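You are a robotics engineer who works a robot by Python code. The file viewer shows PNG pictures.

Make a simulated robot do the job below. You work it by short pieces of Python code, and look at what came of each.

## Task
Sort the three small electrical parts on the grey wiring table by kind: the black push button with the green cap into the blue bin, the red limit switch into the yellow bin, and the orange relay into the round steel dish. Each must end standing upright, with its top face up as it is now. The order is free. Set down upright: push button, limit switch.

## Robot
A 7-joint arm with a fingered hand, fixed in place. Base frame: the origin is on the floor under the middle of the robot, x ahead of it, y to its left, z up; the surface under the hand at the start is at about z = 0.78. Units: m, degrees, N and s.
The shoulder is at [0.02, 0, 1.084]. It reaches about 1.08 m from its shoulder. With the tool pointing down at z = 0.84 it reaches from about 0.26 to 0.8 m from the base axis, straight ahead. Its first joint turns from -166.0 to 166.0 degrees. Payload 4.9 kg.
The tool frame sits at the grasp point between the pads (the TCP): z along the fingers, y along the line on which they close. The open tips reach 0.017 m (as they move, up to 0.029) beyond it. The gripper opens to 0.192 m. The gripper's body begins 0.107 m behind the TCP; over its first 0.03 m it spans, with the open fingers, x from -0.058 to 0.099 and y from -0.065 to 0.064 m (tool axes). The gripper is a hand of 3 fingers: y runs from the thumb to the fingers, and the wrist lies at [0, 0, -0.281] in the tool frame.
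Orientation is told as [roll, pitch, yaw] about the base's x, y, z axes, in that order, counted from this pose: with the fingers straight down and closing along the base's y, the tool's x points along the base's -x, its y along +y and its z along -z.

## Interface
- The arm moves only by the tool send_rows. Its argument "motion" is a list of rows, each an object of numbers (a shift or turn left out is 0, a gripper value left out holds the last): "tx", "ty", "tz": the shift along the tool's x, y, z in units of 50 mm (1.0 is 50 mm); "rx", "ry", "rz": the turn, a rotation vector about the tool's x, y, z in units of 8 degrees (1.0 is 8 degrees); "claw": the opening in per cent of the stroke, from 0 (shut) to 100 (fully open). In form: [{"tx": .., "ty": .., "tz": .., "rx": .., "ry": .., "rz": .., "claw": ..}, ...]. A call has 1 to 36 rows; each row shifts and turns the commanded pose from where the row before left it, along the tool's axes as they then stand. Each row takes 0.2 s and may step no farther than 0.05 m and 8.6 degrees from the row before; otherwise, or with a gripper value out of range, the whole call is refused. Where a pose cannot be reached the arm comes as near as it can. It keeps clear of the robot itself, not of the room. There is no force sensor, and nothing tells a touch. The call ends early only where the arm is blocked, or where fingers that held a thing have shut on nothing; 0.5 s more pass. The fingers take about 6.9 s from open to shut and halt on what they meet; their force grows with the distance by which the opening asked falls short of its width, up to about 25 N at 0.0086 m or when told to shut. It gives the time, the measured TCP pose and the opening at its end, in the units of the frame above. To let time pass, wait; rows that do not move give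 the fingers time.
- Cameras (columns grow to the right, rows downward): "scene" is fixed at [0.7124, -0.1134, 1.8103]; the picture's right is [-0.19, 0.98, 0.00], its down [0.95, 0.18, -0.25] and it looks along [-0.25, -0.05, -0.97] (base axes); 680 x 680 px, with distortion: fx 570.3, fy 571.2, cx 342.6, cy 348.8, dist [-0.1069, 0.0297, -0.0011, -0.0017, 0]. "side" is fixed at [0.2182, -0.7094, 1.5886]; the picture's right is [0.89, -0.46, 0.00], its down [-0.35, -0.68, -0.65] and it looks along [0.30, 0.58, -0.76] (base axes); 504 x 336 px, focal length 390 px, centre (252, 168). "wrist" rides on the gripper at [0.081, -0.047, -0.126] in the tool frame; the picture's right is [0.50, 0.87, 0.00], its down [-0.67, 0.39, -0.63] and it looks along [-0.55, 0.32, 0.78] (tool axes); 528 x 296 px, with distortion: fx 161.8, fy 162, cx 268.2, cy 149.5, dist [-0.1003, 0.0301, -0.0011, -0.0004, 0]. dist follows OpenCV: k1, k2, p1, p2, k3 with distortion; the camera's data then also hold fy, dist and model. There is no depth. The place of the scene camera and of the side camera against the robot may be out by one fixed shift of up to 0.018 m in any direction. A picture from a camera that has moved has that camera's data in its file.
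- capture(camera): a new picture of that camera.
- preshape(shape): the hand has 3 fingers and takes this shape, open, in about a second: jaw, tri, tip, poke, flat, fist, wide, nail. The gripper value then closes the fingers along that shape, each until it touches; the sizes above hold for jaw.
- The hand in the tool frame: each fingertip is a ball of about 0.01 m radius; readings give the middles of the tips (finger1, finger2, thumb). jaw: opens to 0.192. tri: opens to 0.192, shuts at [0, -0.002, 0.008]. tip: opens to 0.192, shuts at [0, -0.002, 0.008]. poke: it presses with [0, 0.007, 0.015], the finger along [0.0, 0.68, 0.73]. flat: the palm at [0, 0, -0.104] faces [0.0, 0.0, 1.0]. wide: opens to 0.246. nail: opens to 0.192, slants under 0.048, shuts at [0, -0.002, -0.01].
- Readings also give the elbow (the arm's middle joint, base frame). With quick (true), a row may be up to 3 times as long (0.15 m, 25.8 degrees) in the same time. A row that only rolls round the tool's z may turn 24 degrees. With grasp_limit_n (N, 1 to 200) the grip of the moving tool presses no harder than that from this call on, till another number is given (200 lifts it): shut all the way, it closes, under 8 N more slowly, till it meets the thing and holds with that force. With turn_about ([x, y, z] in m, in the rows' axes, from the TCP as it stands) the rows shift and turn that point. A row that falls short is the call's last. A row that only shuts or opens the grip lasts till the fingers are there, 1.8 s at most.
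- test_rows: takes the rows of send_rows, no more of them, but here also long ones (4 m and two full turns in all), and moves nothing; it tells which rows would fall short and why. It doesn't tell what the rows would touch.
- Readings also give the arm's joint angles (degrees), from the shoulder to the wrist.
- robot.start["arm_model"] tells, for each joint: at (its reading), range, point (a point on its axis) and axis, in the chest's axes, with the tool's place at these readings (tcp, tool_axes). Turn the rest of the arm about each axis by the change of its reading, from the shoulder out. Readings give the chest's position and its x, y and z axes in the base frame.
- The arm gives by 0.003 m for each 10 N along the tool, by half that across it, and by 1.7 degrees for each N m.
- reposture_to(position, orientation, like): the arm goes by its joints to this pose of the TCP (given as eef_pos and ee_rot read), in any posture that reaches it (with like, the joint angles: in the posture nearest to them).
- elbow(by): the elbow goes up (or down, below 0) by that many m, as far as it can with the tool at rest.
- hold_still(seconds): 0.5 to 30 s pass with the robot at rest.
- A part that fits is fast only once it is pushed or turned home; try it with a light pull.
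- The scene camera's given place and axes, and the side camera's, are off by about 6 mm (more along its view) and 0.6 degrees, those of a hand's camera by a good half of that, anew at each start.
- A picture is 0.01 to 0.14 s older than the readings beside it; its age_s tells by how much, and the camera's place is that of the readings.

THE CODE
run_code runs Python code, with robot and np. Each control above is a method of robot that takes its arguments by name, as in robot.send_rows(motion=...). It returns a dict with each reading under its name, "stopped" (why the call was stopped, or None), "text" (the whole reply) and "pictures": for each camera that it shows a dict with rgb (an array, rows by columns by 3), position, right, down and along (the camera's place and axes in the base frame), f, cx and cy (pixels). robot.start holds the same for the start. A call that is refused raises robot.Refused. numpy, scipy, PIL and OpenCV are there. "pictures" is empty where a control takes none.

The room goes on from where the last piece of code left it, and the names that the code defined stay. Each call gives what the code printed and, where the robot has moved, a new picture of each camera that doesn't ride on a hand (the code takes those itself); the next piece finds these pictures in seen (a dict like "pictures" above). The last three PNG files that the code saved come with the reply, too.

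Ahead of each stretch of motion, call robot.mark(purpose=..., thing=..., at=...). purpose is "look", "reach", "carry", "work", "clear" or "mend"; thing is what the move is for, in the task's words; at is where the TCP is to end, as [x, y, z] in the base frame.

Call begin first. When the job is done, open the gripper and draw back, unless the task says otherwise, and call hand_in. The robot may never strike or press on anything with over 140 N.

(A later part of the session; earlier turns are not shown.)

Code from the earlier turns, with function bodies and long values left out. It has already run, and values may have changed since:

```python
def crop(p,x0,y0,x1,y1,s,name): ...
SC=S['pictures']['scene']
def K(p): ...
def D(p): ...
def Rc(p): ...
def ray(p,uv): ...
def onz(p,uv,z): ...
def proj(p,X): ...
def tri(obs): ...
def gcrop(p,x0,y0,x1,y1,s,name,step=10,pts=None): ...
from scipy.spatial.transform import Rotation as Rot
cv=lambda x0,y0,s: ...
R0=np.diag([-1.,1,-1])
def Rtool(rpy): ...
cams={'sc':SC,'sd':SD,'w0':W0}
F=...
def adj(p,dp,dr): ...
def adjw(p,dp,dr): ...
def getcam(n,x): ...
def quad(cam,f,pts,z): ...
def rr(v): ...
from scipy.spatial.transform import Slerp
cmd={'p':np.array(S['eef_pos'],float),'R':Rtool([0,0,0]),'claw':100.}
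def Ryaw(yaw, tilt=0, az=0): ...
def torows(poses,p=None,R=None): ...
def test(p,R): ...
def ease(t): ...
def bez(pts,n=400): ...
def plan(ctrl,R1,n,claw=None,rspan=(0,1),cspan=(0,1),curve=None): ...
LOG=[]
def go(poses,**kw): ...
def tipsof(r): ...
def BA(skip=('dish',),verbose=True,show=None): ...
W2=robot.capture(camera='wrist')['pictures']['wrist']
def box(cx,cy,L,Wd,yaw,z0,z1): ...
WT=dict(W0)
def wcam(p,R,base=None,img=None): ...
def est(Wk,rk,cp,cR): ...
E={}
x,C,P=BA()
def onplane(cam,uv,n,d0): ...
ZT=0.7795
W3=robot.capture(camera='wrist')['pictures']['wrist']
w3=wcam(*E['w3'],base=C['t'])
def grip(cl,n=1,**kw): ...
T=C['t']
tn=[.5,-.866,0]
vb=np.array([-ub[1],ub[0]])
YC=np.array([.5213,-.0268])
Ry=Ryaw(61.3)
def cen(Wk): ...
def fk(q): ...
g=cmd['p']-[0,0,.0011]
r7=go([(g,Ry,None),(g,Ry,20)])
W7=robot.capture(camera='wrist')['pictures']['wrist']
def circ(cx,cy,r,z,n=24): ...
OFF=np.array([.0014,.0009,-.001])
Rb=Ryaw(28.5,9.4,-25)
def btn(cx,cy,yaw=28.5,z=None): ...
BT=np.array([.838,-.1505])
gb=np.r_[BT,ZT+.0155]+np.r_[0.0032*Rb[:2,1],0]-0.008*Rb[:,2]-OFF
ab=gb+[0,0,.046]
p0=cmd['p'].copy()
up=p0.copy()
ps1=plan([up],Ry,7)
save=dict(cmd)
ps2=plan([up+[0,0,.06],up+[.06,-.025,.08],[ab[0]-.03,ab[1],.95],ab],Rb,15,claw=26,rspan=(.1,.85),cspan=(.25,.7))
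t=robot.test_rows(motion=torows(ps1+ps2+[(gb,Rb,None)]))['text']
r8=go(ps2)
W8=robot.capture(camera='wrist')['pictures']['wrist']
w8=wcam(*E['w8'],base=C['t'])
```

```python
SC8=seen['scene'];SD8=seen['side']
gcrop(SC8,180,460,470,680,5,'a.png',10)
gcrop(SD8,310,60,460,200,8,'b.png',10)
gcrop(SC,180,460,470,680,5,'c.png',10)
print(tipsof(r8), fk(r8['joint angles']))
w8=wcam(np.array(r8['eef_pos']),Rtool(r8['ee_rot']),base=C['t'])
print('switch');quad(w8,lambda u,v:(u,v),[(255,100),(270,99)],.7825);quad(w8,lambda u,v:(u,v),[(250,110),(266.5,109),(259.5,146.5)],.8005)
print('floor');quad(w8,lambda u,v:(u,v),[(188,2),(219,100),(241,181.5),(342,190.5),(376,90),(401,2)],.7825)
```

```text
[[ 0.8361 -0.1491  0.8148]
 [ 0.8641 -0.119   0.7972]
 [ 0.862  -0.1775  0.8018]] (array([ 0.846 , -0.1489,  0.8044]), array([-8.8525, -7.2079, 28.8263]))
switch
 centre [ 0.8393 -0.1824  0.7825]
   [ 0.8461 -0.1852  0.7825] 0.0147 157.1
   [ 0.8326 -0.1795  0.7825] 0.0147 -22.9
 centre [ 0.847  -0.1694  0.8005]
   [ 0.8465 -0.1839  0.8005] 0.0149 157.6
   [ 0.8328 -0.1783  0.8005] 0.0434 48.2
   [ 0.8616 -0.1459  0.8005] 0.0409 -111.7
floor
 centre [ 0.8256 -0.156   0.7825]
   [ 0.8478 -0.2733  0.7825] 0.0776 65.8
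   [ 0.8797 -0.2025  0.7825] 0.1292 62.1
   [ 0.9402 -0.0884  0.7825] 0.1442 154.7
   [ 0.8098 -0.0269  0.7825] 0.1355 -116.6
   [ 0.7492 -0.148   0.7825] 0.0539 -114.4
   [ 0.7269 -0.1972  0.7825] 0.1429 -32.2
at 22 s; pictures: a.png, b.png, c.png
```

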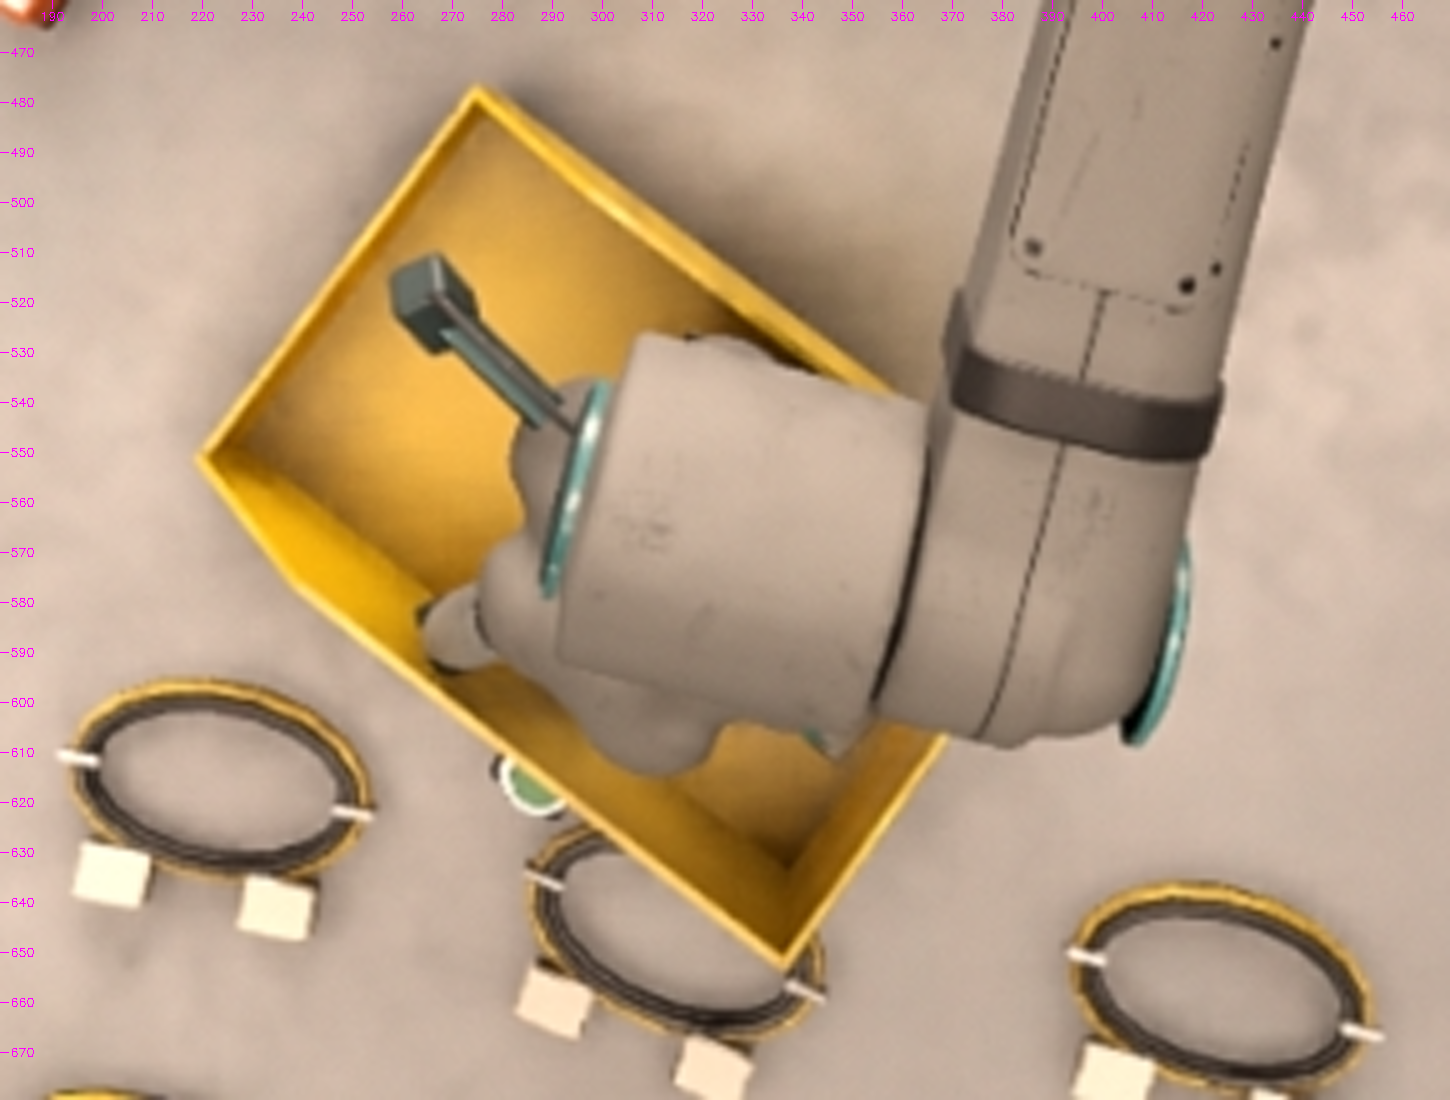

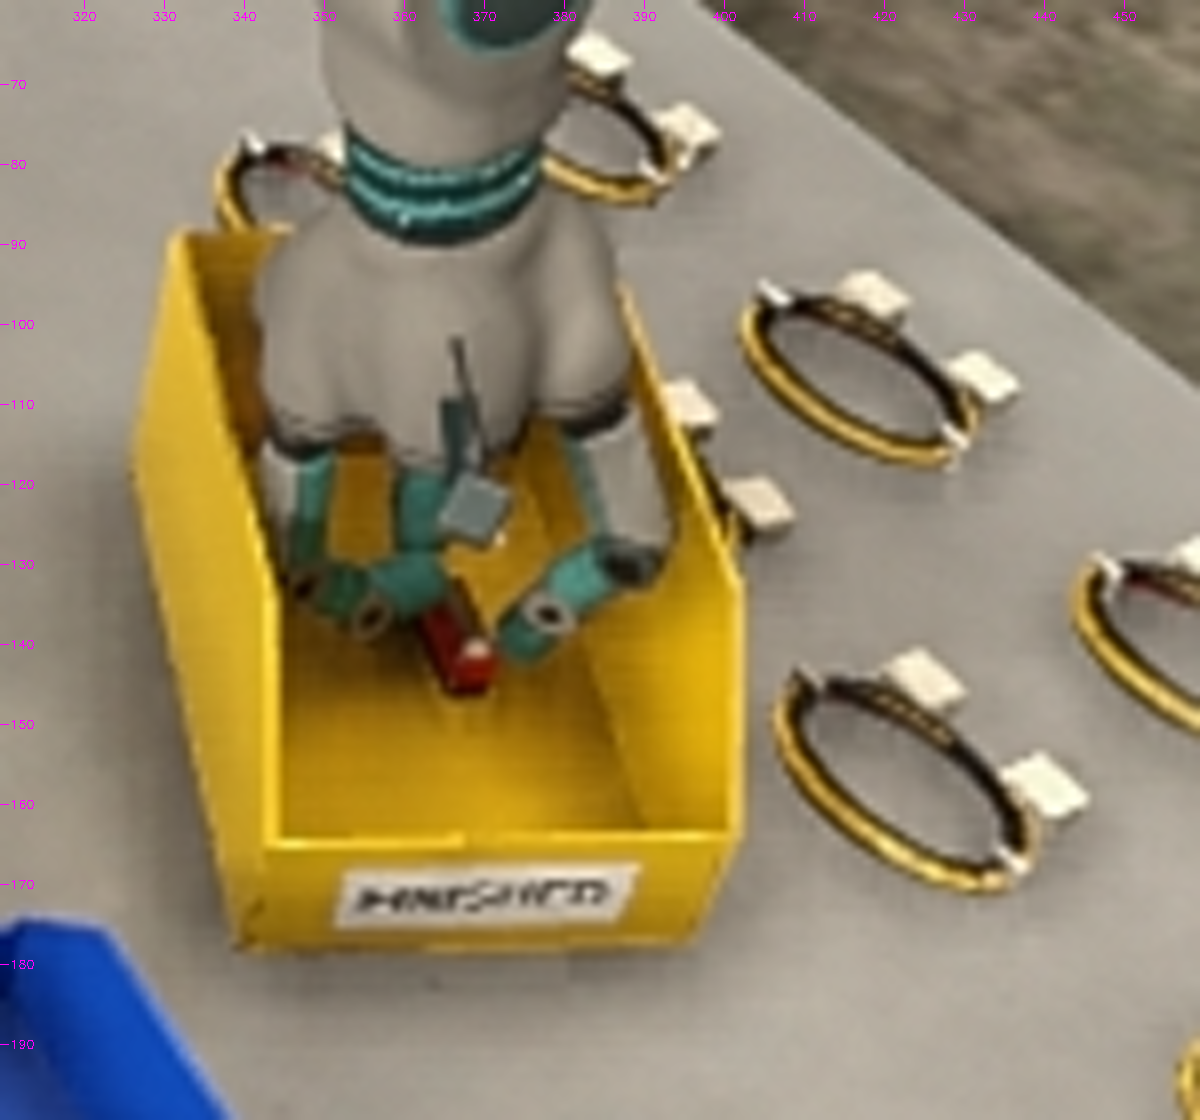

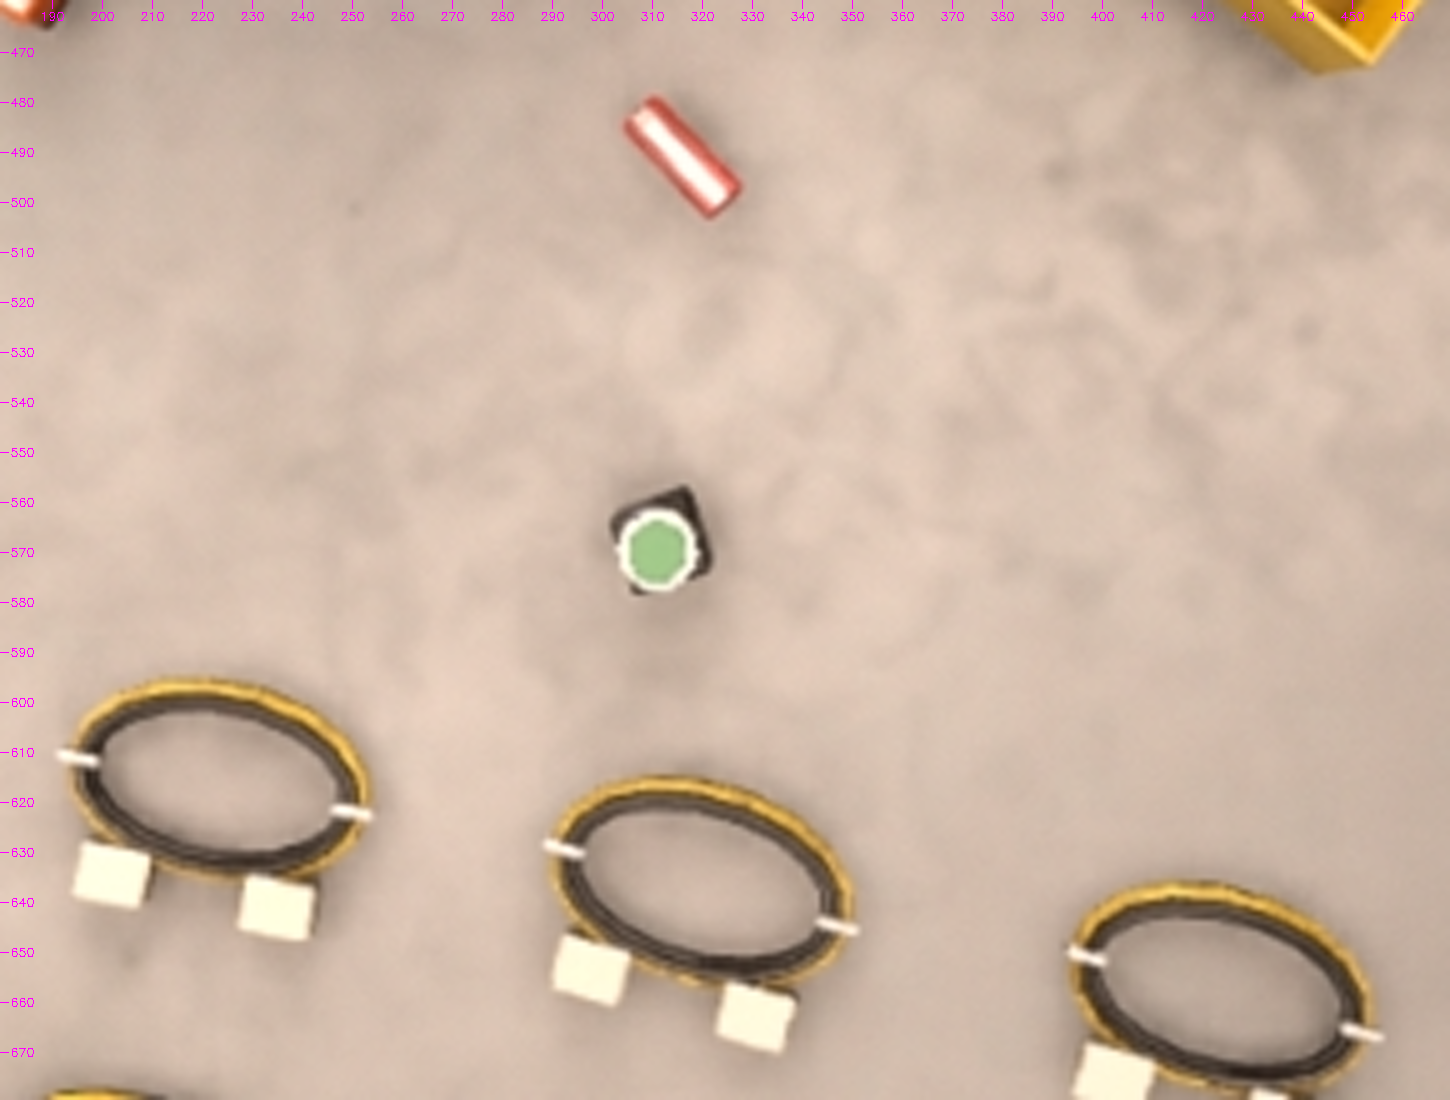

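```python
class Halt(Exception): pass
def sync(r):
    cmd['p']=np.array(r['eef_pos'],float); cmd['R']=Rtool(r['ee_rot'])
def go(poses,tol=.006,**kw):
    r=robot.send_rows(motion=torows(poses),**kw); LOG.append(r)
    cmd['p'],cmd['R']=poses[-1][0].copy(),poses[-1][1].copy()
    for q in poses:
        if q[2] is not None: cmd['claw']=q[2]
    err=np.array(r['eef_pos'])-cmd['p']
    print('\n'.join(l for l in r['text'].split('\n') if not l.startswith(('chest pos','elbow')))); print('cmd',cmd['p'],Rot.from_matrix(cmd['R']@R0).as_euler('xyz',degrees=True),'err',err)
    if r['stopped']:
        sync(r); raise Halt(r['stopped'])
    if np.linalg.norm(err)>tol: raise Halt('off by %s'%err)
    return r
rs=LOG[-2]; pm=np.array(rs['eef_pos']); Rm=Rtool(rs['ee_rot']); M=Rm@Ry.T
cmd['p']=pm+M@(ab-up); cmd['R']=M@Rb; print('believed command',cmd['p'])
p0=cmd['p'].copy(); R_=cmd['R']; p1=np.array([.8445,-.1485,.8045])
ps=[(p0+(p1-p0)*f,R_,cl) for f,cl in((.35,24),(.75,22),(1,20))]+[(p1+[dx,0,dz],R_,cl) for dx,dz,cl in((0,.007,18),(0,.016,16),(-.002,.026,14),(-.003,.032,14))]
robot.mark(purpose='mend',thing='yellow bin',at=ps[-1][0].tolist())
try: r9=go(ps)
except Halt as e: print('HALT',e); r9=LOG[-1]
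W9=robot.capture(camera='wrist')['pictures']['wrist']
gcrop(W9,0,0,528,296,3,'b.png',20)
```

```text
believed command [ 0.8371 -0.1465  0.7656]
time_s: 24.4
eef_pos: [0.8403, -0.1496, 0.8362]
ee_rot: [-7.5, -5.7, 29.2]
opening: 0.0289
shape: jaw
fingertips: [[0.02, 0.0126, 0.0071], [-0.0199, 0.012, 0.0069], [-0.0001, -0.0229, 0.0072]]
joint angles: [4.6, 82.7, -10.5, 25.1, -3.3, 73.9, -122.7]
joints allow a turn about the tool's z of: [290.0, -50.0]
chest axes: [[1.0, 0.0004, -0.0001], [-0.0004, 1.0, 0.0], [0.0001, 0.0, 1.0]]
cmd [ 0.8415 -0.1485  0.8365] [-7.5264 -5.6595 29.0643] err [-0.0012 -0.0011 -0.0003]
at 24 s; pictures: scene, side, b.png
```

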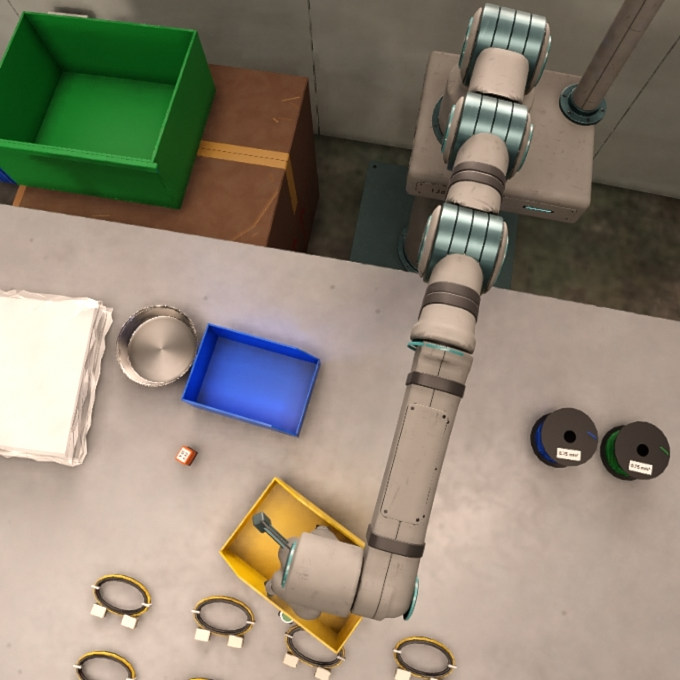

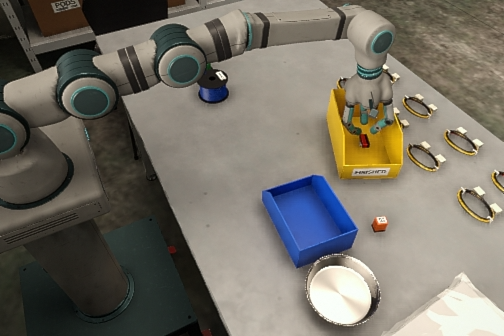

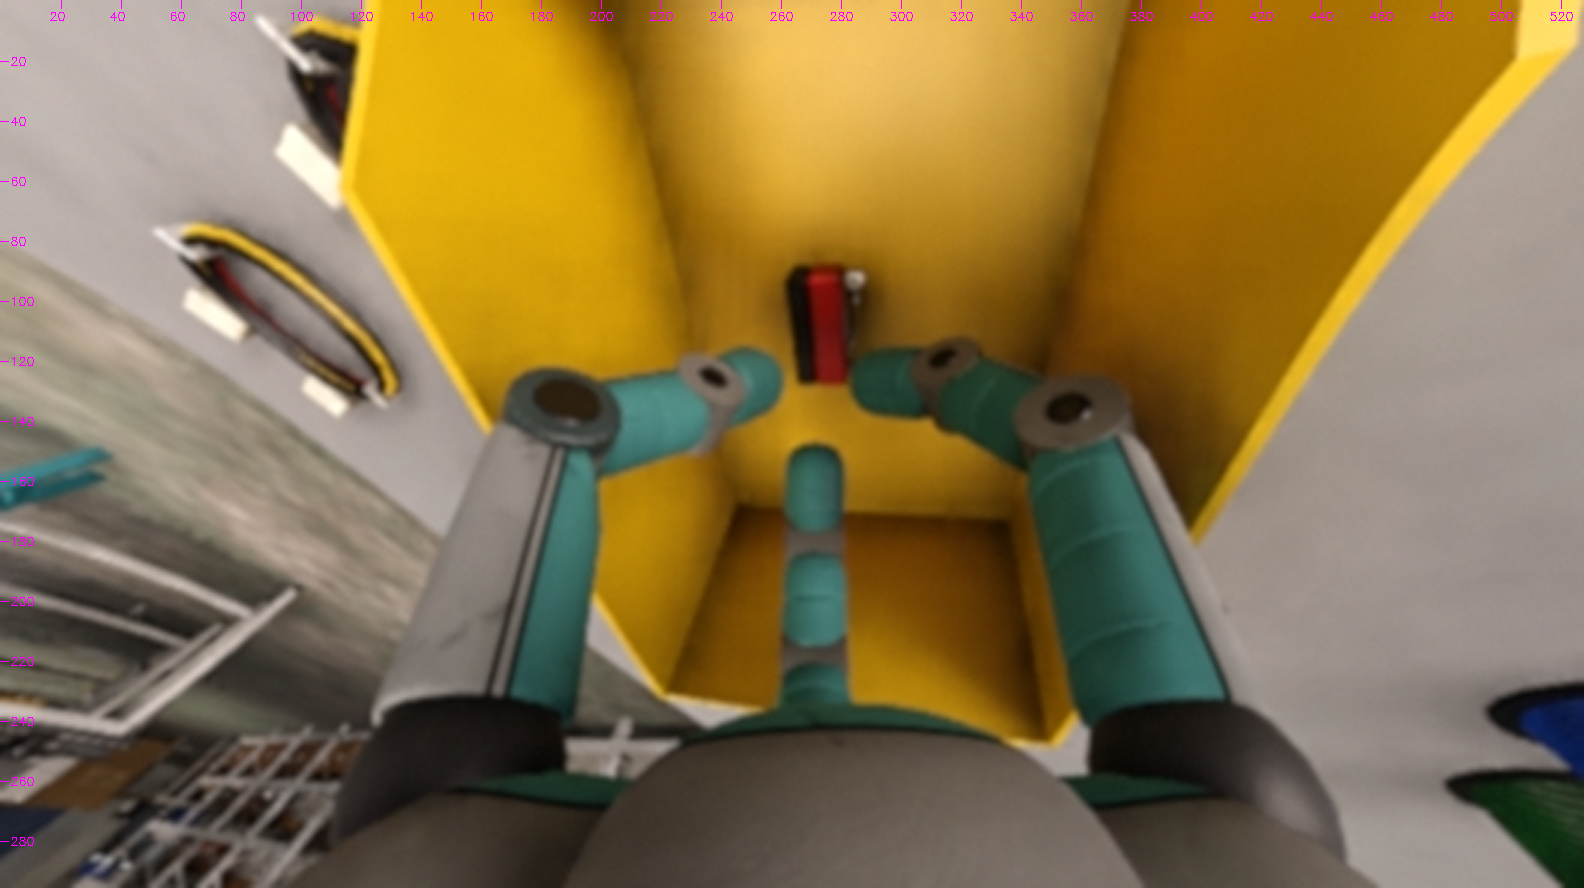

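```python
def pose(r,Wk):
    pf,rf=fk(r['joint angles'])
    R=Rot.from_matrix([Rtool(rf),Rtool(r['ee_rot']),Rc(Wk).T@Rc(WT)]).mean().as_matrix()
    pc=Wk['position']-R@WT['position']; p=(pc+np.array(r['eef_pos'])+pf)/3
    print('pose',p,'spread',pc-p,pf-p); return p,R
p9,R9=pose(r9,W9); w9=wcam(p9,R9,base=C['t']); SD9=seen['side']; SC9=seen['scene']
print('floor');Q=quad(w9,lambda u,v:(u,v),[(207,2),(222,70),(245.5,167.5),(335.3,173),(359,78),(376,2)],.7825)
print('rim');quad(w9,lambda u,v:(u,v),[(118.5,63),(163,141),(222,230),(351,246),(396,177),(505,17)],.889)
gcrop(W9,250,78,300,138,16,'a.png',5)
gcrop(SD9,345,120,385,158,24,'b.png',5)
p8,R8=pose(r8,W8)
for uv in[(352,135.5),(302,126.5)]:
    q=onplane(T,uv,tn,.011);print(q,p8+R8@(q-.011*np.array(tn)))
```

```text
pose [ 0.8403 -0.1493  0.8363] spread [-0.0004  0.0008 -0.0002] [ 0.0005 -0.0006  0.0002]
floor
 centre [ 0.8204 -0.1616  0.7825]
   [ 0.842  -0.2755  0.7825] 0.0578 63.1
   [ 0.8681 -0.224   0.7825] 0.1499 63.8
   [ 0.9344 -0.0895  0.7825] 0.1409 153.7
   [ 0.808  -0.0271  0.7825] 0.1377 -116.1
   [ 0.7474 -0.1507  0.7825] 0.0574 -115.5
   [ 0.7227 -0.2026  0.7825] 0.1398 -31.4
rim
 centre [ 0.8255 -0.1521  0.889 ]
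   [ 0.8555 -0.2514  0.889 ] 0.046 62.9
   [ 0.8764 -0.2105  0.889 ] 0.1273 65.5
   [ 0.9293 -0.0946  0.889 ] 0.1393 154.1
   [ 0.8039 -0.0338  0.889 ] 0.1066 -115.2
   [ 0.7586 -0.1302  0.889 ] 0.0684 -115.2
   [ 0.7294 -0.1921  0.889 ] 0.1393 -25.2
pose [ 0.8454 -0.1484  0.8046] spread [-0.0003  0.0004  0.0001] [ 0.0006 -0.0005 -0.0001]
[ 0.0575  0.0205 -0.0458] [ 0.778  -0.1437  0.8383]
[ 0.0345  0.0072 -0.0144] [ 0.8099 -0.1466  0.8124]
at 24 s; pictures: a.png, b.png
```

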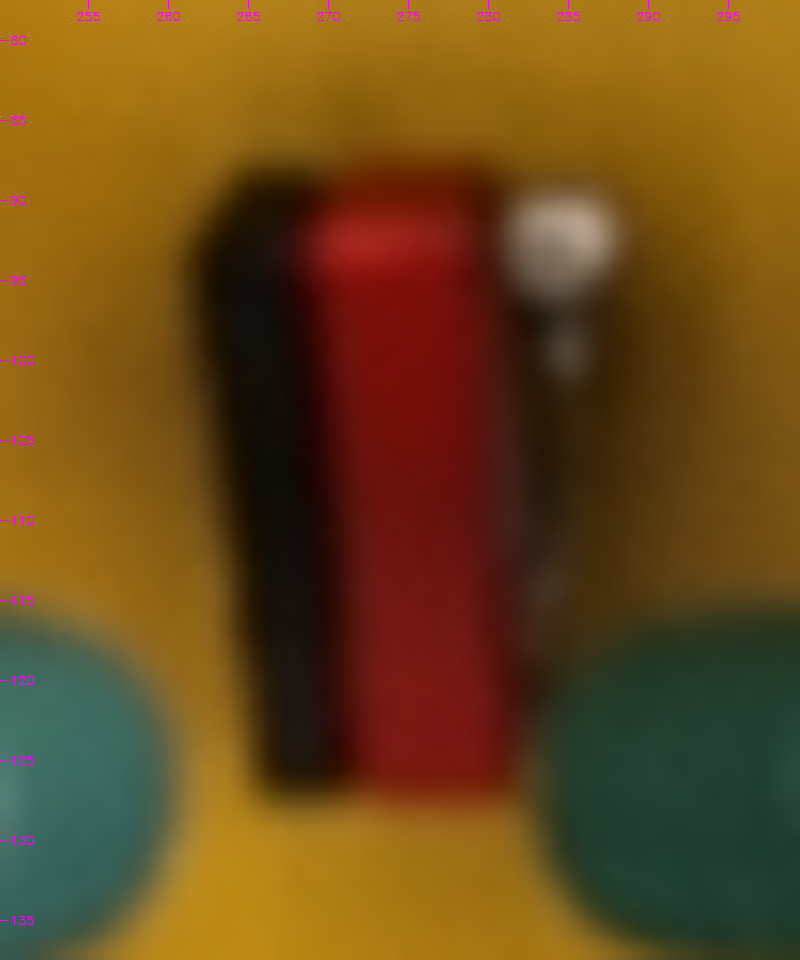

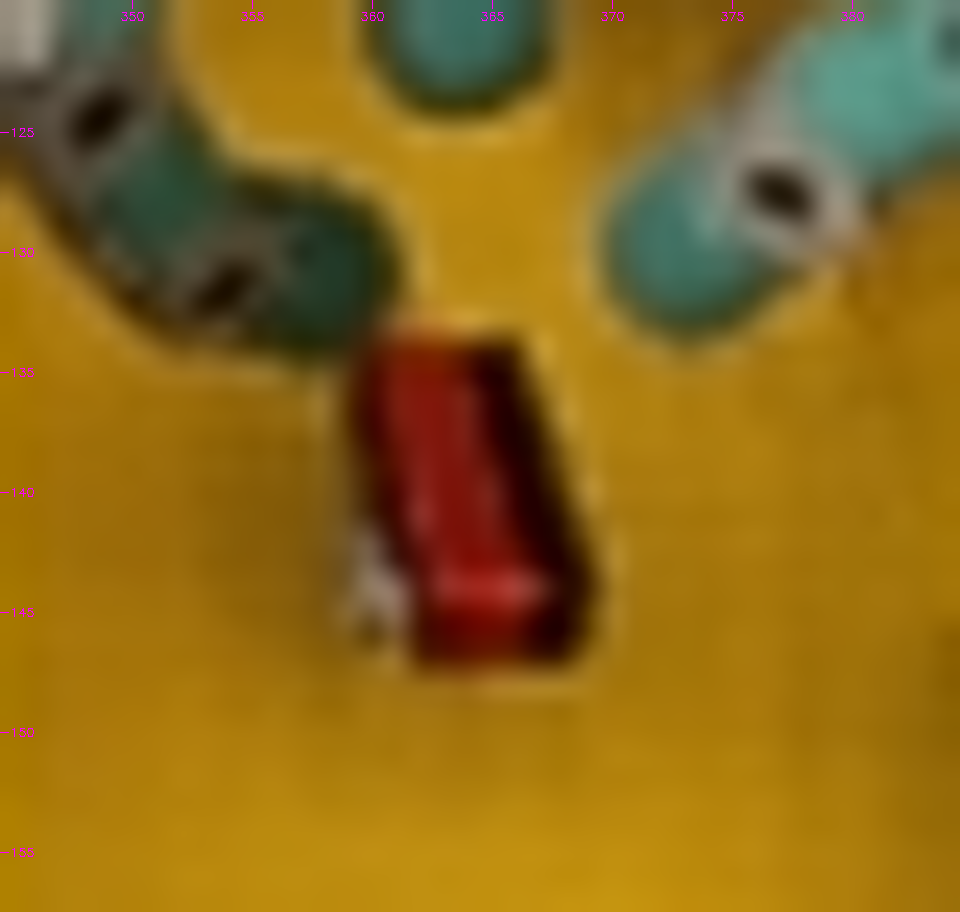

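```python
ZF=.7823
Q=quad(w9,lambda u,v:(u,v),[(261.3,92.3),(280,92.3),(281.8,127.7),(265.4,127.5)],ZF+.0147)
quad(w9,lambda u,v:(u,v),[(263.7,87.7),(280.5,87.2)],ZF)
quad(C['sd'],lambda u,v:(u,v),[(369.5,143.7),(362,144),(359.2,133.5),(366,133.7)],ZF+.0147)
print('roller',onz(w9,(284.5,92.7),ZF+.0075))
u2=np.array([np.cos(np.radians(64.2)),np.sin(np.radians(64.2)),0]);v2=np.array([-u2[1],u2[0],0])
YC2=np.array([.8712,-.0583,0])-.116*u2
for q in [[.8555,-.2514],[.8764,-.2105],[.9293,-.0946],[.8039,-.0338],[.7586,-.1302],[.7294,-.1921],[.842,-.2755],[.8681,-.224],[.7474,-.1507]]+list(Q[:,:2]): print(round((np.r_[q,0]-YC2)@u2,4),round((np.r_[q,0]-YC2)@v2,4))
```

```text
centre [ 0.8384 -0.1624  0.797 ]
   [ 0.8377 -0.1858  0.797 ] 0.0192 152.5
   [ 0.8207 -0.1769  0.797 ] 0.0419 64.3
   [ 0.8388 -0.1392  0.797 ] 0.0194 -25.8
   [ 0.8563 -0.1477  0.797 ] 0.0424 -115.9
 centre [ 0.8298 -0.1816  0.7823]
   [ 0.8381 -0.1857  0.7823] 0.0185 154.0
   [ 0.8215 -0.1776  0.7823] 0.0185 -26.0
 centre [ 0.8373 -0.1624  0.797 ]
   [ 0.8384 -0.1849  0.797 ] 0.0211 156.0
   [ 0.8191 -0.1764  0.797 ] 0.0413 63.6
   [ 0.8374 -0.1394  0.797 ] 0.0192 -29.5
   [ 0.8541 -0.1488  0.797 ] 0.0394 -113.6
roller [ 0.8186 -0.1724  0.7898]
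-0.0647 -0.0699
-0.0188 -0.0709
0.1086 -0.0681
0.1088 0.0713
0.0023 0.0701
-0.0662 0.0694
-0.0923 -0.0682
-0.0345 -0.0693
-0.0211 0.0712
-0.0134 -0.0253
-0.0128 -0.0061
0.029 -0.006
0.029 -0.0255
at 24 s; pictures: none, as the robot has not moved
```

```python
DIRS={'f1':30,'f2':150,'th':270}
def hand(r):
    pts=[];rad=[];nm=[]
    for k,aa in DIRS.items():
        e=np.array([np.cos(np.radians(aa)),np.sin(np.radians(aa))])
        J=[(r,.008,.0098),(r+.012+(.038-r)*.22,-.018,.0105),((.0596 if k=='th' else .058)+(r-.0213)*.8,-.049,.0112),(.05,-.107,.013)]
        for i in range(3):
            for f in np.linspace(0,1,6):
                j=np.array(J[i])*(1-f)+np.array(J[i+1])*f; pts.append([*(e*j[0]),j[1]]);rad.append(j[2]);nm.append(k)
    for aa in range(30,390,60):
        pts.append([.048*np.cos(np.radians(aa)),.048*np.sin(np.radians(aa)),-.123]);rad.append(.017);nm.append('b')
    pts.append([.085,-.049,-.135]);rad.append(.017);nm.append('cam')
    return np.array(pts),np.array(rad),np.array(nm)
def binclear(X,rad,Cc,u,hl,hw,ztop,zf):
    v=np.array([-u[1],u[0],0]);U=(X-Cc)@u;V=(X-Cc)@v;dz=np.clip(X[:,2]-ztop,0,None)
    f=lambda d:(np.where(dz>0,np.hypot(np.clip(np.abs(d+.0015)-.0015,0,None),dz),d)-rad).min()
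    return np.array([f(V+hw),f(hw-V),f(hl-U),(X[:,2]-rad-zf).min()])
Z=np.array([0,0,1.])
def roll(A,u,pres,du,r,yaw,lv0,lv1,lu,d0=.001,press=.0015,ths=np.linspace(0,80,9)):
    v=np.array([-u[1],u[0],0]);out=[];H,rad,nm=hand(r);tip=H[nm==pres][0];cl=[]
    for th in ths:
        t=np.radians(th);d=d0+.0095*t;h=.0242-press*np.clip((85-th)/25,0,1)
        B=A+du*u+v*(d*np.cos(t)-h*np.sin(t))+Z*(d*np.sin(t)+h*np.cos(t))
        lv=lv0+(lv1-lv0)*th/80; L=-v*lv+u*lu
        R=Ryaw(yaw,np.linalg.norm(L),np.degrees(np.arctan2(L[1],L[0])));p=B-R@tip;X=p+H@R.T
        o=X-A;ex=v*np.cos(t)+Z*np.sin(t);ez=-v*np.sin(t)+Z*np.cos(t)
        q=np.c_[np.abs(o@u)-.0215,np.abs(o@ex-.013)-.013,np.abs(o@ez-.00735)-.00735]
        oc=(np.linalg.norm(np.clip(q,0,None),axis=1)-rad)[nm!=pres].min()
        wr=p-.281*R[:,2]
        cl.append(np.r_[binclear(X,rad,YC2,u2,.114,.0703,.889,ZF),oc,.810-np.hypot(*wr[:2])]);out.append((p,R,None))
    return out,np.array(cl).min(0)
A=YC2+.008*u2-.0253*v2+Z*ZF
res=[]
import itertools
for pres,sg in(('th',1),('f2',-1)):
  for r,yaw,lv0,dl,lu,du in itertools.product((.024,.026,.028),(4,10,16),(5,6.5,8),(2,4,6),(0,4,8),(.003,.006)):
    _,cl=roll(A,u2,pres,sg*du,r,yaw,lv0,lv0+dl,lu)
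    res.append((min(cl[:5].min(),cl[5]+.002),pres,r,yaw,lv0,dl,lu,du,np.round(cl*1000,1)))
res.sort(key=lambda z:-z[0])
for pres in('th','f2'):
  for z in [z for z in res if z[1]==pres][:8]: print(z)
```

```text
(np.float64(0.0013162713722308112), 'th', 0.026, 4, 8, 4, 8, 0.006, array([ 5.9,  1.3, 21.7,  3.5,  2.8, -0.2]))
(np.float64(0.0013162713722308112), 'th', 0.026, 4, 8, 6, 8, 0.006, array([ 7.9,  1.3, 21.7,  2.1,  2.6,  2.1]))
(np.float64(0.0012551601742972415), 'th', 0.026, 4, 8, 4, 8, 0.003, array([ 5.9,  1.3, 24.7,  3.5,  1.3,  0.6]))
(np.float64(0.0010868140076134708), 'th', 0.026, 4, 8, 6, 8, 0.003, array([ 7.9,  1.3, 24.7,  2.1,  1.1,  2.9]))
(np.float64(0.00047750103076821607), 'th', 0.024, 16, 8, 6, 8, 0.006, array([ 1.6,  1.3, 22.4,  0.7,  0.5,  6.2]))
(np.float64(0.0004775010307681536), 'th', 0.024, 16, 8, 6, 8, 0.003, array([ 1.6,  1.3, 25.4,  0.7,  0.5,  6.9]))
(np.float64(0.00018065244543052743), 'th', 0.026, 10, 6.5, 6, 8, 0.003, array([ 3.2,  0.7, 23.1,  2.1,  2.3, -1.8]))
(np.float64(3.799099917494754e-05), 'th', 0.024, 16, 6.5, 6, 8, 0.006, array([ 0. ,  2.5, 22.4,  1.7,  0.7, -1. ]))
(np.float64(0.00027313597311073856), 'f2', 0.026, 4, 8, 4, 0, 0.003, array([ 6.6,  1.4, 66.9,  0.3,  0.8,  3.3]))
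(np.float64(0.00027313597311073856), 'f2', 0.026, 4, 8, 4, 0, 0.006, array([ 6.6,  1.4, 69.9,  0.3,  2.3,  4. ]))
(np.float64(0.00010506056335736827), 'f2', 0.024, 10, 8, 6, 0, 0.006, array([ 1. ,  6.5, 67.8,  0.2,  0.1,  3.1]))
(np.float64(6.435962008632945e-05), 'f2', 0.026, 4, 8, 2, 4, 0.003, array([ 4. ,  1.5, 71. ,  0.1,  0.9, -1.9]))
(np.float64(6.435962008632945e-05), 'f2', 0.026, 4, 8, 2, 4, 0.006, array([ 4. ,  1.5, 74. ,  0.1,  2.2, -1.3]))
(np.float64(1.066638189309646e-06), 'f2', 0.028, 4, 6.5, 4, 0, 0.006, array([ 5.2,  0. , 70.2,  0.7,  5.8, -1.8]))
(np.float64(-6.012127844201576e-05), 'f2', 0.026, 4, 6.5, 6, 0, 0.003, array([ 7.1,  2.6, 66.9, -0.1,  0.9, -1.7]))
(np.float64(-6.012127844201576e-05), 'f2', 0.026, 4, 6.5, 6, 0, 0.006, array([ 7.1,  2.6, 69.9, -0.1,  2.3, -0.9]))
at 24 s; pictures: none, as the robot has not moved
```

```python
gcrop(SC9,100,290,340,450,6,'a.png',10)
gcrop(SD9,250,160,400,336,6,'b.png',10)
for uv in[(274.8,476.5),(218.5,551)]:
    q=onz(C['sc'],uv,.8345);print(q,(q-YC2)@u2,(q-YC2)@v2)
for uv in[(298,435),(320,360)]:
    q=onz(C['sc'],uv,.8173);print(q,(q-YC2)@u2,(q-YC2)@v2)
print((np.r_[YC,0]-YC2)@u2,(np.r_[YC,0]-YC2)@v2)
print('button',onz(C['sc'],(286.7,615.2),.8165))
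```

```text
[ 0.7013 -0.2388  0.8345] -0.12048112894114195 0.07438160483507363
[ 0.8362 -0.3042  0.8345] -0.12061881294993722 -0.07551457814831837
[ 0.6256 -0.2166  0.8173] -0.13337718182843894 0.1522550411213085
[ 0.4899 -0.2051  0.8173] -0.18210196117344116 0.27940095669304954
-0.007927320371208276 0.3287313177438558
button [ 0.9161 -0.1761  0.8165]
at 24 s; pictures: a.png, b.png
```

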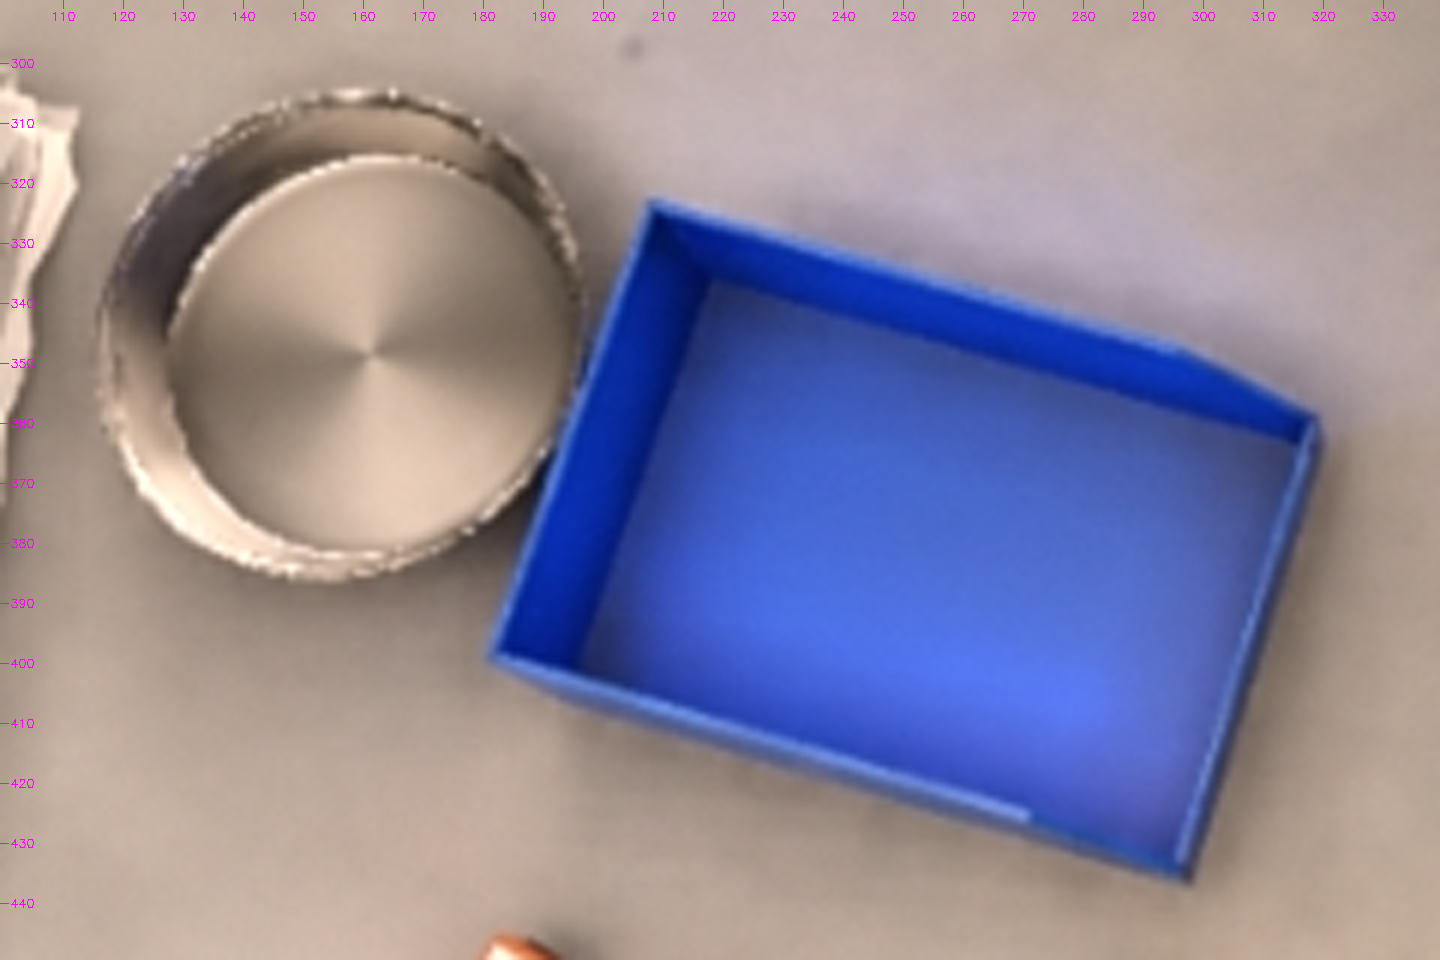

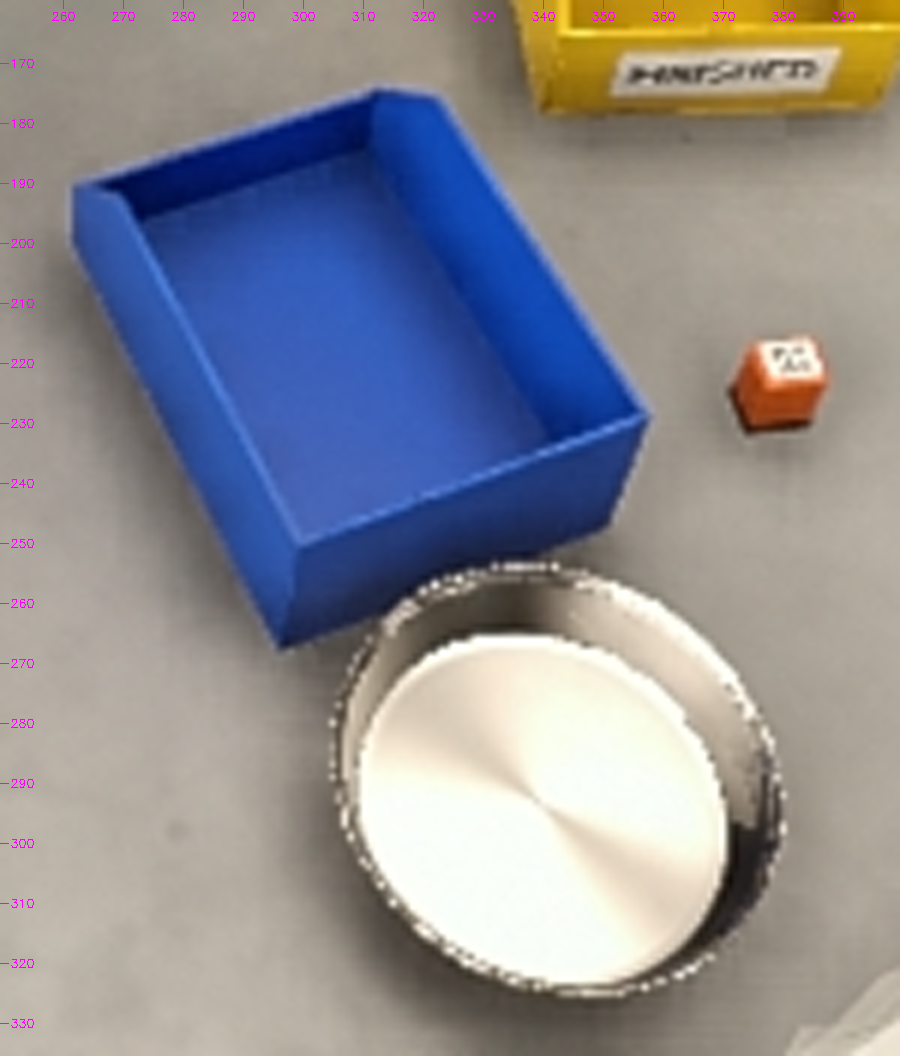

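```python
def rofc(cl): return .01+.096*cl/100
def wallclear(X,rad,Cc,u,hl,hw,ztop,zfront=None,front=-1):
    v=np.array([-u[1],u[0],0]);L=np.c_[(X-Cc)@u,(X-Cc)@v,X[:,2]];out=[]
    zf=ztop if zfront is None else zfront
    for lo,hi in(([-hl,-hw,.7],[hl,-hw+.0035,ztop]),([-hl,hw-.0035,.7],[hl,hw,ztop]),([hl-.0035,-hw,.7],[hl,hw,ztop if front<0 else zf]),([-hl,-hw,.7],[-hl+.0035,hw,zf if front<0 else ztop])):
        d=np.linalg.norm(np.maximum(np.maximum(np.array(lo)-L,L-np.array(hi)),0),axis=1)-rad; out.append(d.min())
    return np.array(out)
def pathclear(ps,args,show=True):
    prev=(cmd['p'],cmd['R'],cmd['claw']);m=[]
    for q,Q,cl in ps:
        cl=prev[2] if cl is None else cl; sl=Slerp([0,1],Rot.from_matrix([prev[1],Q]));mm=[]
        for f in(.25,.5,.75,1):
            H,rad,_=hand(rofc(prev[2]+(cl-prev[2])*f));X=prev[0]+(q-prev[0])*f+H@sl(f).as_matrix().T
            mm.append(np.r_[wallclear(X,rad,*args),(X[:,2]-rad).min()-ZT])
        m.append(np.min(mm,0));prev=(q,Q,cl)
        if show: print(q,np.round(m[-1]*1000))
    return np.min(m,0)
Rw=Ryaw(4.2); pw=YC2+.007*u2+.0652*v2; p0=cmd['p'].copy()
ps=plan([p0+[-.004,0,.10],p0+[-.01,0,.13],pw+Z*.95,pw+Z*.95,pw+Z*.91,pw+Z*.833],Rw,16,claw=19,rspan=(.1,.62),cspan=(.25,.55))
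m=pathclear(ps,(YC2,u2,.12,.0742,.889,.835));print(m)
t=robot.test_rows(motion=torows(ps))['text'];print(t)
```

```text
[ 0.8414 -0.1485  0.839 ] [  6.  10.  24. 106.  36.]
[ 0.8411 -0.1485  0.8464] [  8.  10.  24. 107.  40.]
[ 0.8404 -0.1485  0.8584] [ 11.  10.  26. 110.  49.]
[ 0.8392 -0.1484  0.8746] [ 17.  13.  32. 114.  62.]
[ 0.8367 -0.148   0.8942] [ 26.  24.  42. 118.  79.]
[ 0.8311 -0.1468  0.9159] [ 35.  34.  54. 123. 100.]
[ 0.8186 -0.1436  0.9364] [ 50.  40.  67. 130. 122.]
[ 0.7966 -0.1374  0.9462] [ 73.  39.  78. 137. 141.]
[ 0.7752 -0.1311  0.936 ] [ 95.  30.  82. 127. 139.]
[ 0.7673 -0.1287  0.9133] [108.  14.  73. 112. 116.]
[ 0.7655 -0.1282  0.8909] [103.   9.  62. 100.  94.]
[ 0.7651 -0.1281  0.8712] [97.  9. 52. 91. 74.]
[ 0.7651 -0.1281  0.855 ] [93.  9. 45. 83. 58.]
[ 0.7651 -0.1281  0.8429] [92.  9. 43. 76. 46.]
[ 0.7651 -0.1281  0.8355] [92.  9. 43. 72. 38.]
[ 0.7651 -0.1281  0.833 ] [92.  9. 43. 71. 36.]
[0.0063 0.0085 0.0242 0.0707 0.0357]
would fall short: row 4, 5 (row 4: the arm is stretched; short by 0.016 m and 3.0 degrees; another posture of the arm reaches the last pose)
fingertips at the last pose, as now bent (base frame): [[0.744, -0.118, 0.826], [0.783, -0.115, 0.826], [0.766, -0.151, 0.826]]
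at 24 s; pictures: scene, side
```

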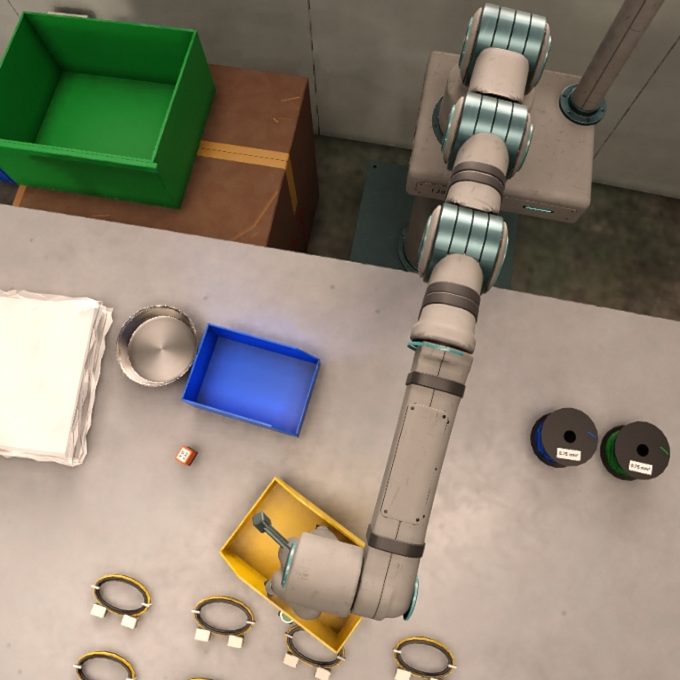

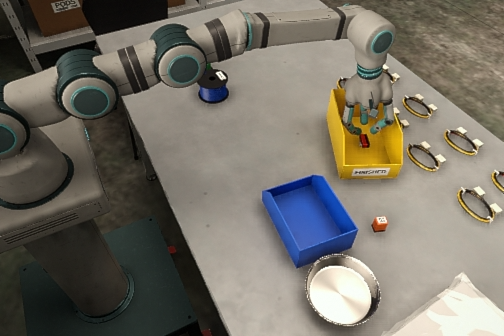

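```python
ps=plan([p0+[-.008,.002,.10],p0+[-.025,.005,.125],pw+Z*.945,pw+Z*.945,pw+Z*.91,pw+Z*.833],Rw,16,claw=19,cspan=(.25,.55))
Rl=cmd['R']@Ryaw(29).T; rv=Rot.from_matrix(Rl).as_rotvec()
ps=[(q,Rot.from_rotvec(rv*(1-ease(((i+1)/16-.3)/.36))).as_matrix()@Ryaw(29-24.8*ease(((i+1)/16-.05)/.55)),cl) for i,(q,_,cl) in enumerate(ps)]
m=pathclear(ps,(YC2,u2,.12,.0742,.889,.835),show=False);print(m)
t=robot.test_rows(motion=torows(ps))['text'];print(t)
assert t.startswith('every row') and m.min()>.005
robot.mark(purpose='mend',thing='yellow bin',at=ps[-1][0].tolist())
r10=go(ps)
W10=robot.capture(camera='wrist')['pictures']['wrist']
gcrop(W10,0,0,528,296,3,'b.png',20)
```

```text
[0.0064 0.0081 0.0242 0.0707 0.0357]
every row is in reach
fingertips at the last pose, as now bent (base frame): [[0.743, -0.118, 0.827], [0.783, -0.115, 0.827], [0.766, -0.152, 0.826]]
time_s: 24.7
eef_pos: [0.8402, -0.1496, 0.8363]
ee_rot: [-7.5, -5.7, 29.2]
opening: 0.0269
shape: jaw
fingertips: [[0.0202, 0.012, 0.0074], [-0.0199, 0.012, 0.0069], [-0.0005, -0.0231, 0.0078]]
joint angles: [4.6, 82.7, -10.5, 25.0, -3.2, 73.9, -122.7]
joints allow a turn about the tool's z of: [290.0, -50.0]
chest axes: [[1.0, 0.0004, -0.0001], [-0.0004, 1.0, 0.0], [0.0001, 0.0, 1.0]]
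stopped in row 1: the held thing left the tool; the commanded pose is now the measured one
cmd [ 0.7651 -0.1281  0.833 ] [0.  0.  4.2] err [ 0.0751 -0.0215  0.0033]
Traceback (most recent call last):
  File "code31", line 9, in <module>
    r10=go(ps)
  File "code25", line 13, in go
    sync(r); raise Halt(r['stopped'])
             ^^^^^^^^^^^^^^^^^^^^^^^^
Halt: stopped in row 1: the held thing left the tool; the commanded pose is now the measured one
at 25 s; pictures: scene, side
```

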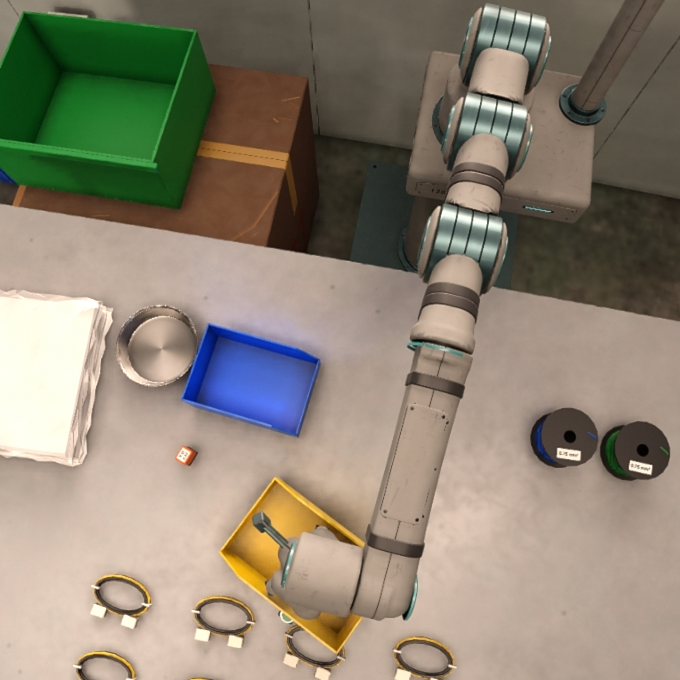

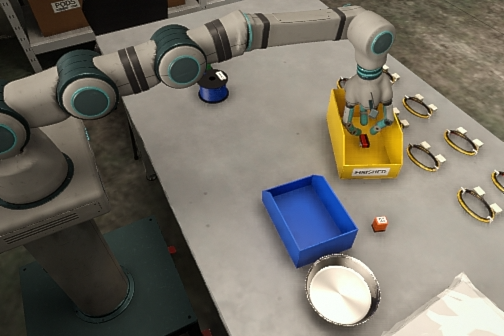

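```python
cmd['claw']=14.; cmd['p']=p9.copy(); cmd['R']=R9.copy()
m=pathclear(ps,(YC2,u2,.12,.0742,.889,.835),show=False);print(m)
t=robot.test_rows(motion=torows(ps))['text'];print(t)
assert t.startswith('every row') and m.min()>.005
robot.mark(purpose='mend',thing='yellow bin',at=ps[-1][0].tolist())
r10=go(ps)
W10=robot.capture(camera='wrist')['pictures']['wrist']
gcrop(W10,0,0,528,296,3,'b.png',20)
```

```text
[0.0068 0.0081 0.0243 0.0707 0.0357]
every row is in reach
fingertips at the last pose, as now bent (base frame): [[0.745, -0.118, 0.825], [0.784, -0.115, 0.826], [0.767, -0.151, 0.825]]
time_s: 28.3
eef_pos: [0.7662, -0.128, 0.833]
ee_rot: [0.1, -0.1, 4.1]
opening: 0.0354
shape: jaw
fingertips: [[0.0242, 0.0137, 0.0084], [-0.0242, 0.0139, 0.0064], [-0.0004, -0.0271, 0.0082]]
joint angles: [4.7, 64.9, -3.8, 47.7, 0.1, 71.1, -98.8]
joints allow a turn about the tool's z of: [270.0, -70.0]
chest axes: [[1.0, 0.0004, -0.0001], [-0.0004, 1.0, 0.0], [0.0001, 0.0, 1.0]]
cmd [ 0.7651 -0.1281  0.833 ] [0.  0.  4.2] err [0.0011 0.0001 0.    ]
at 28 s; pictures: scene, side, b.png
```

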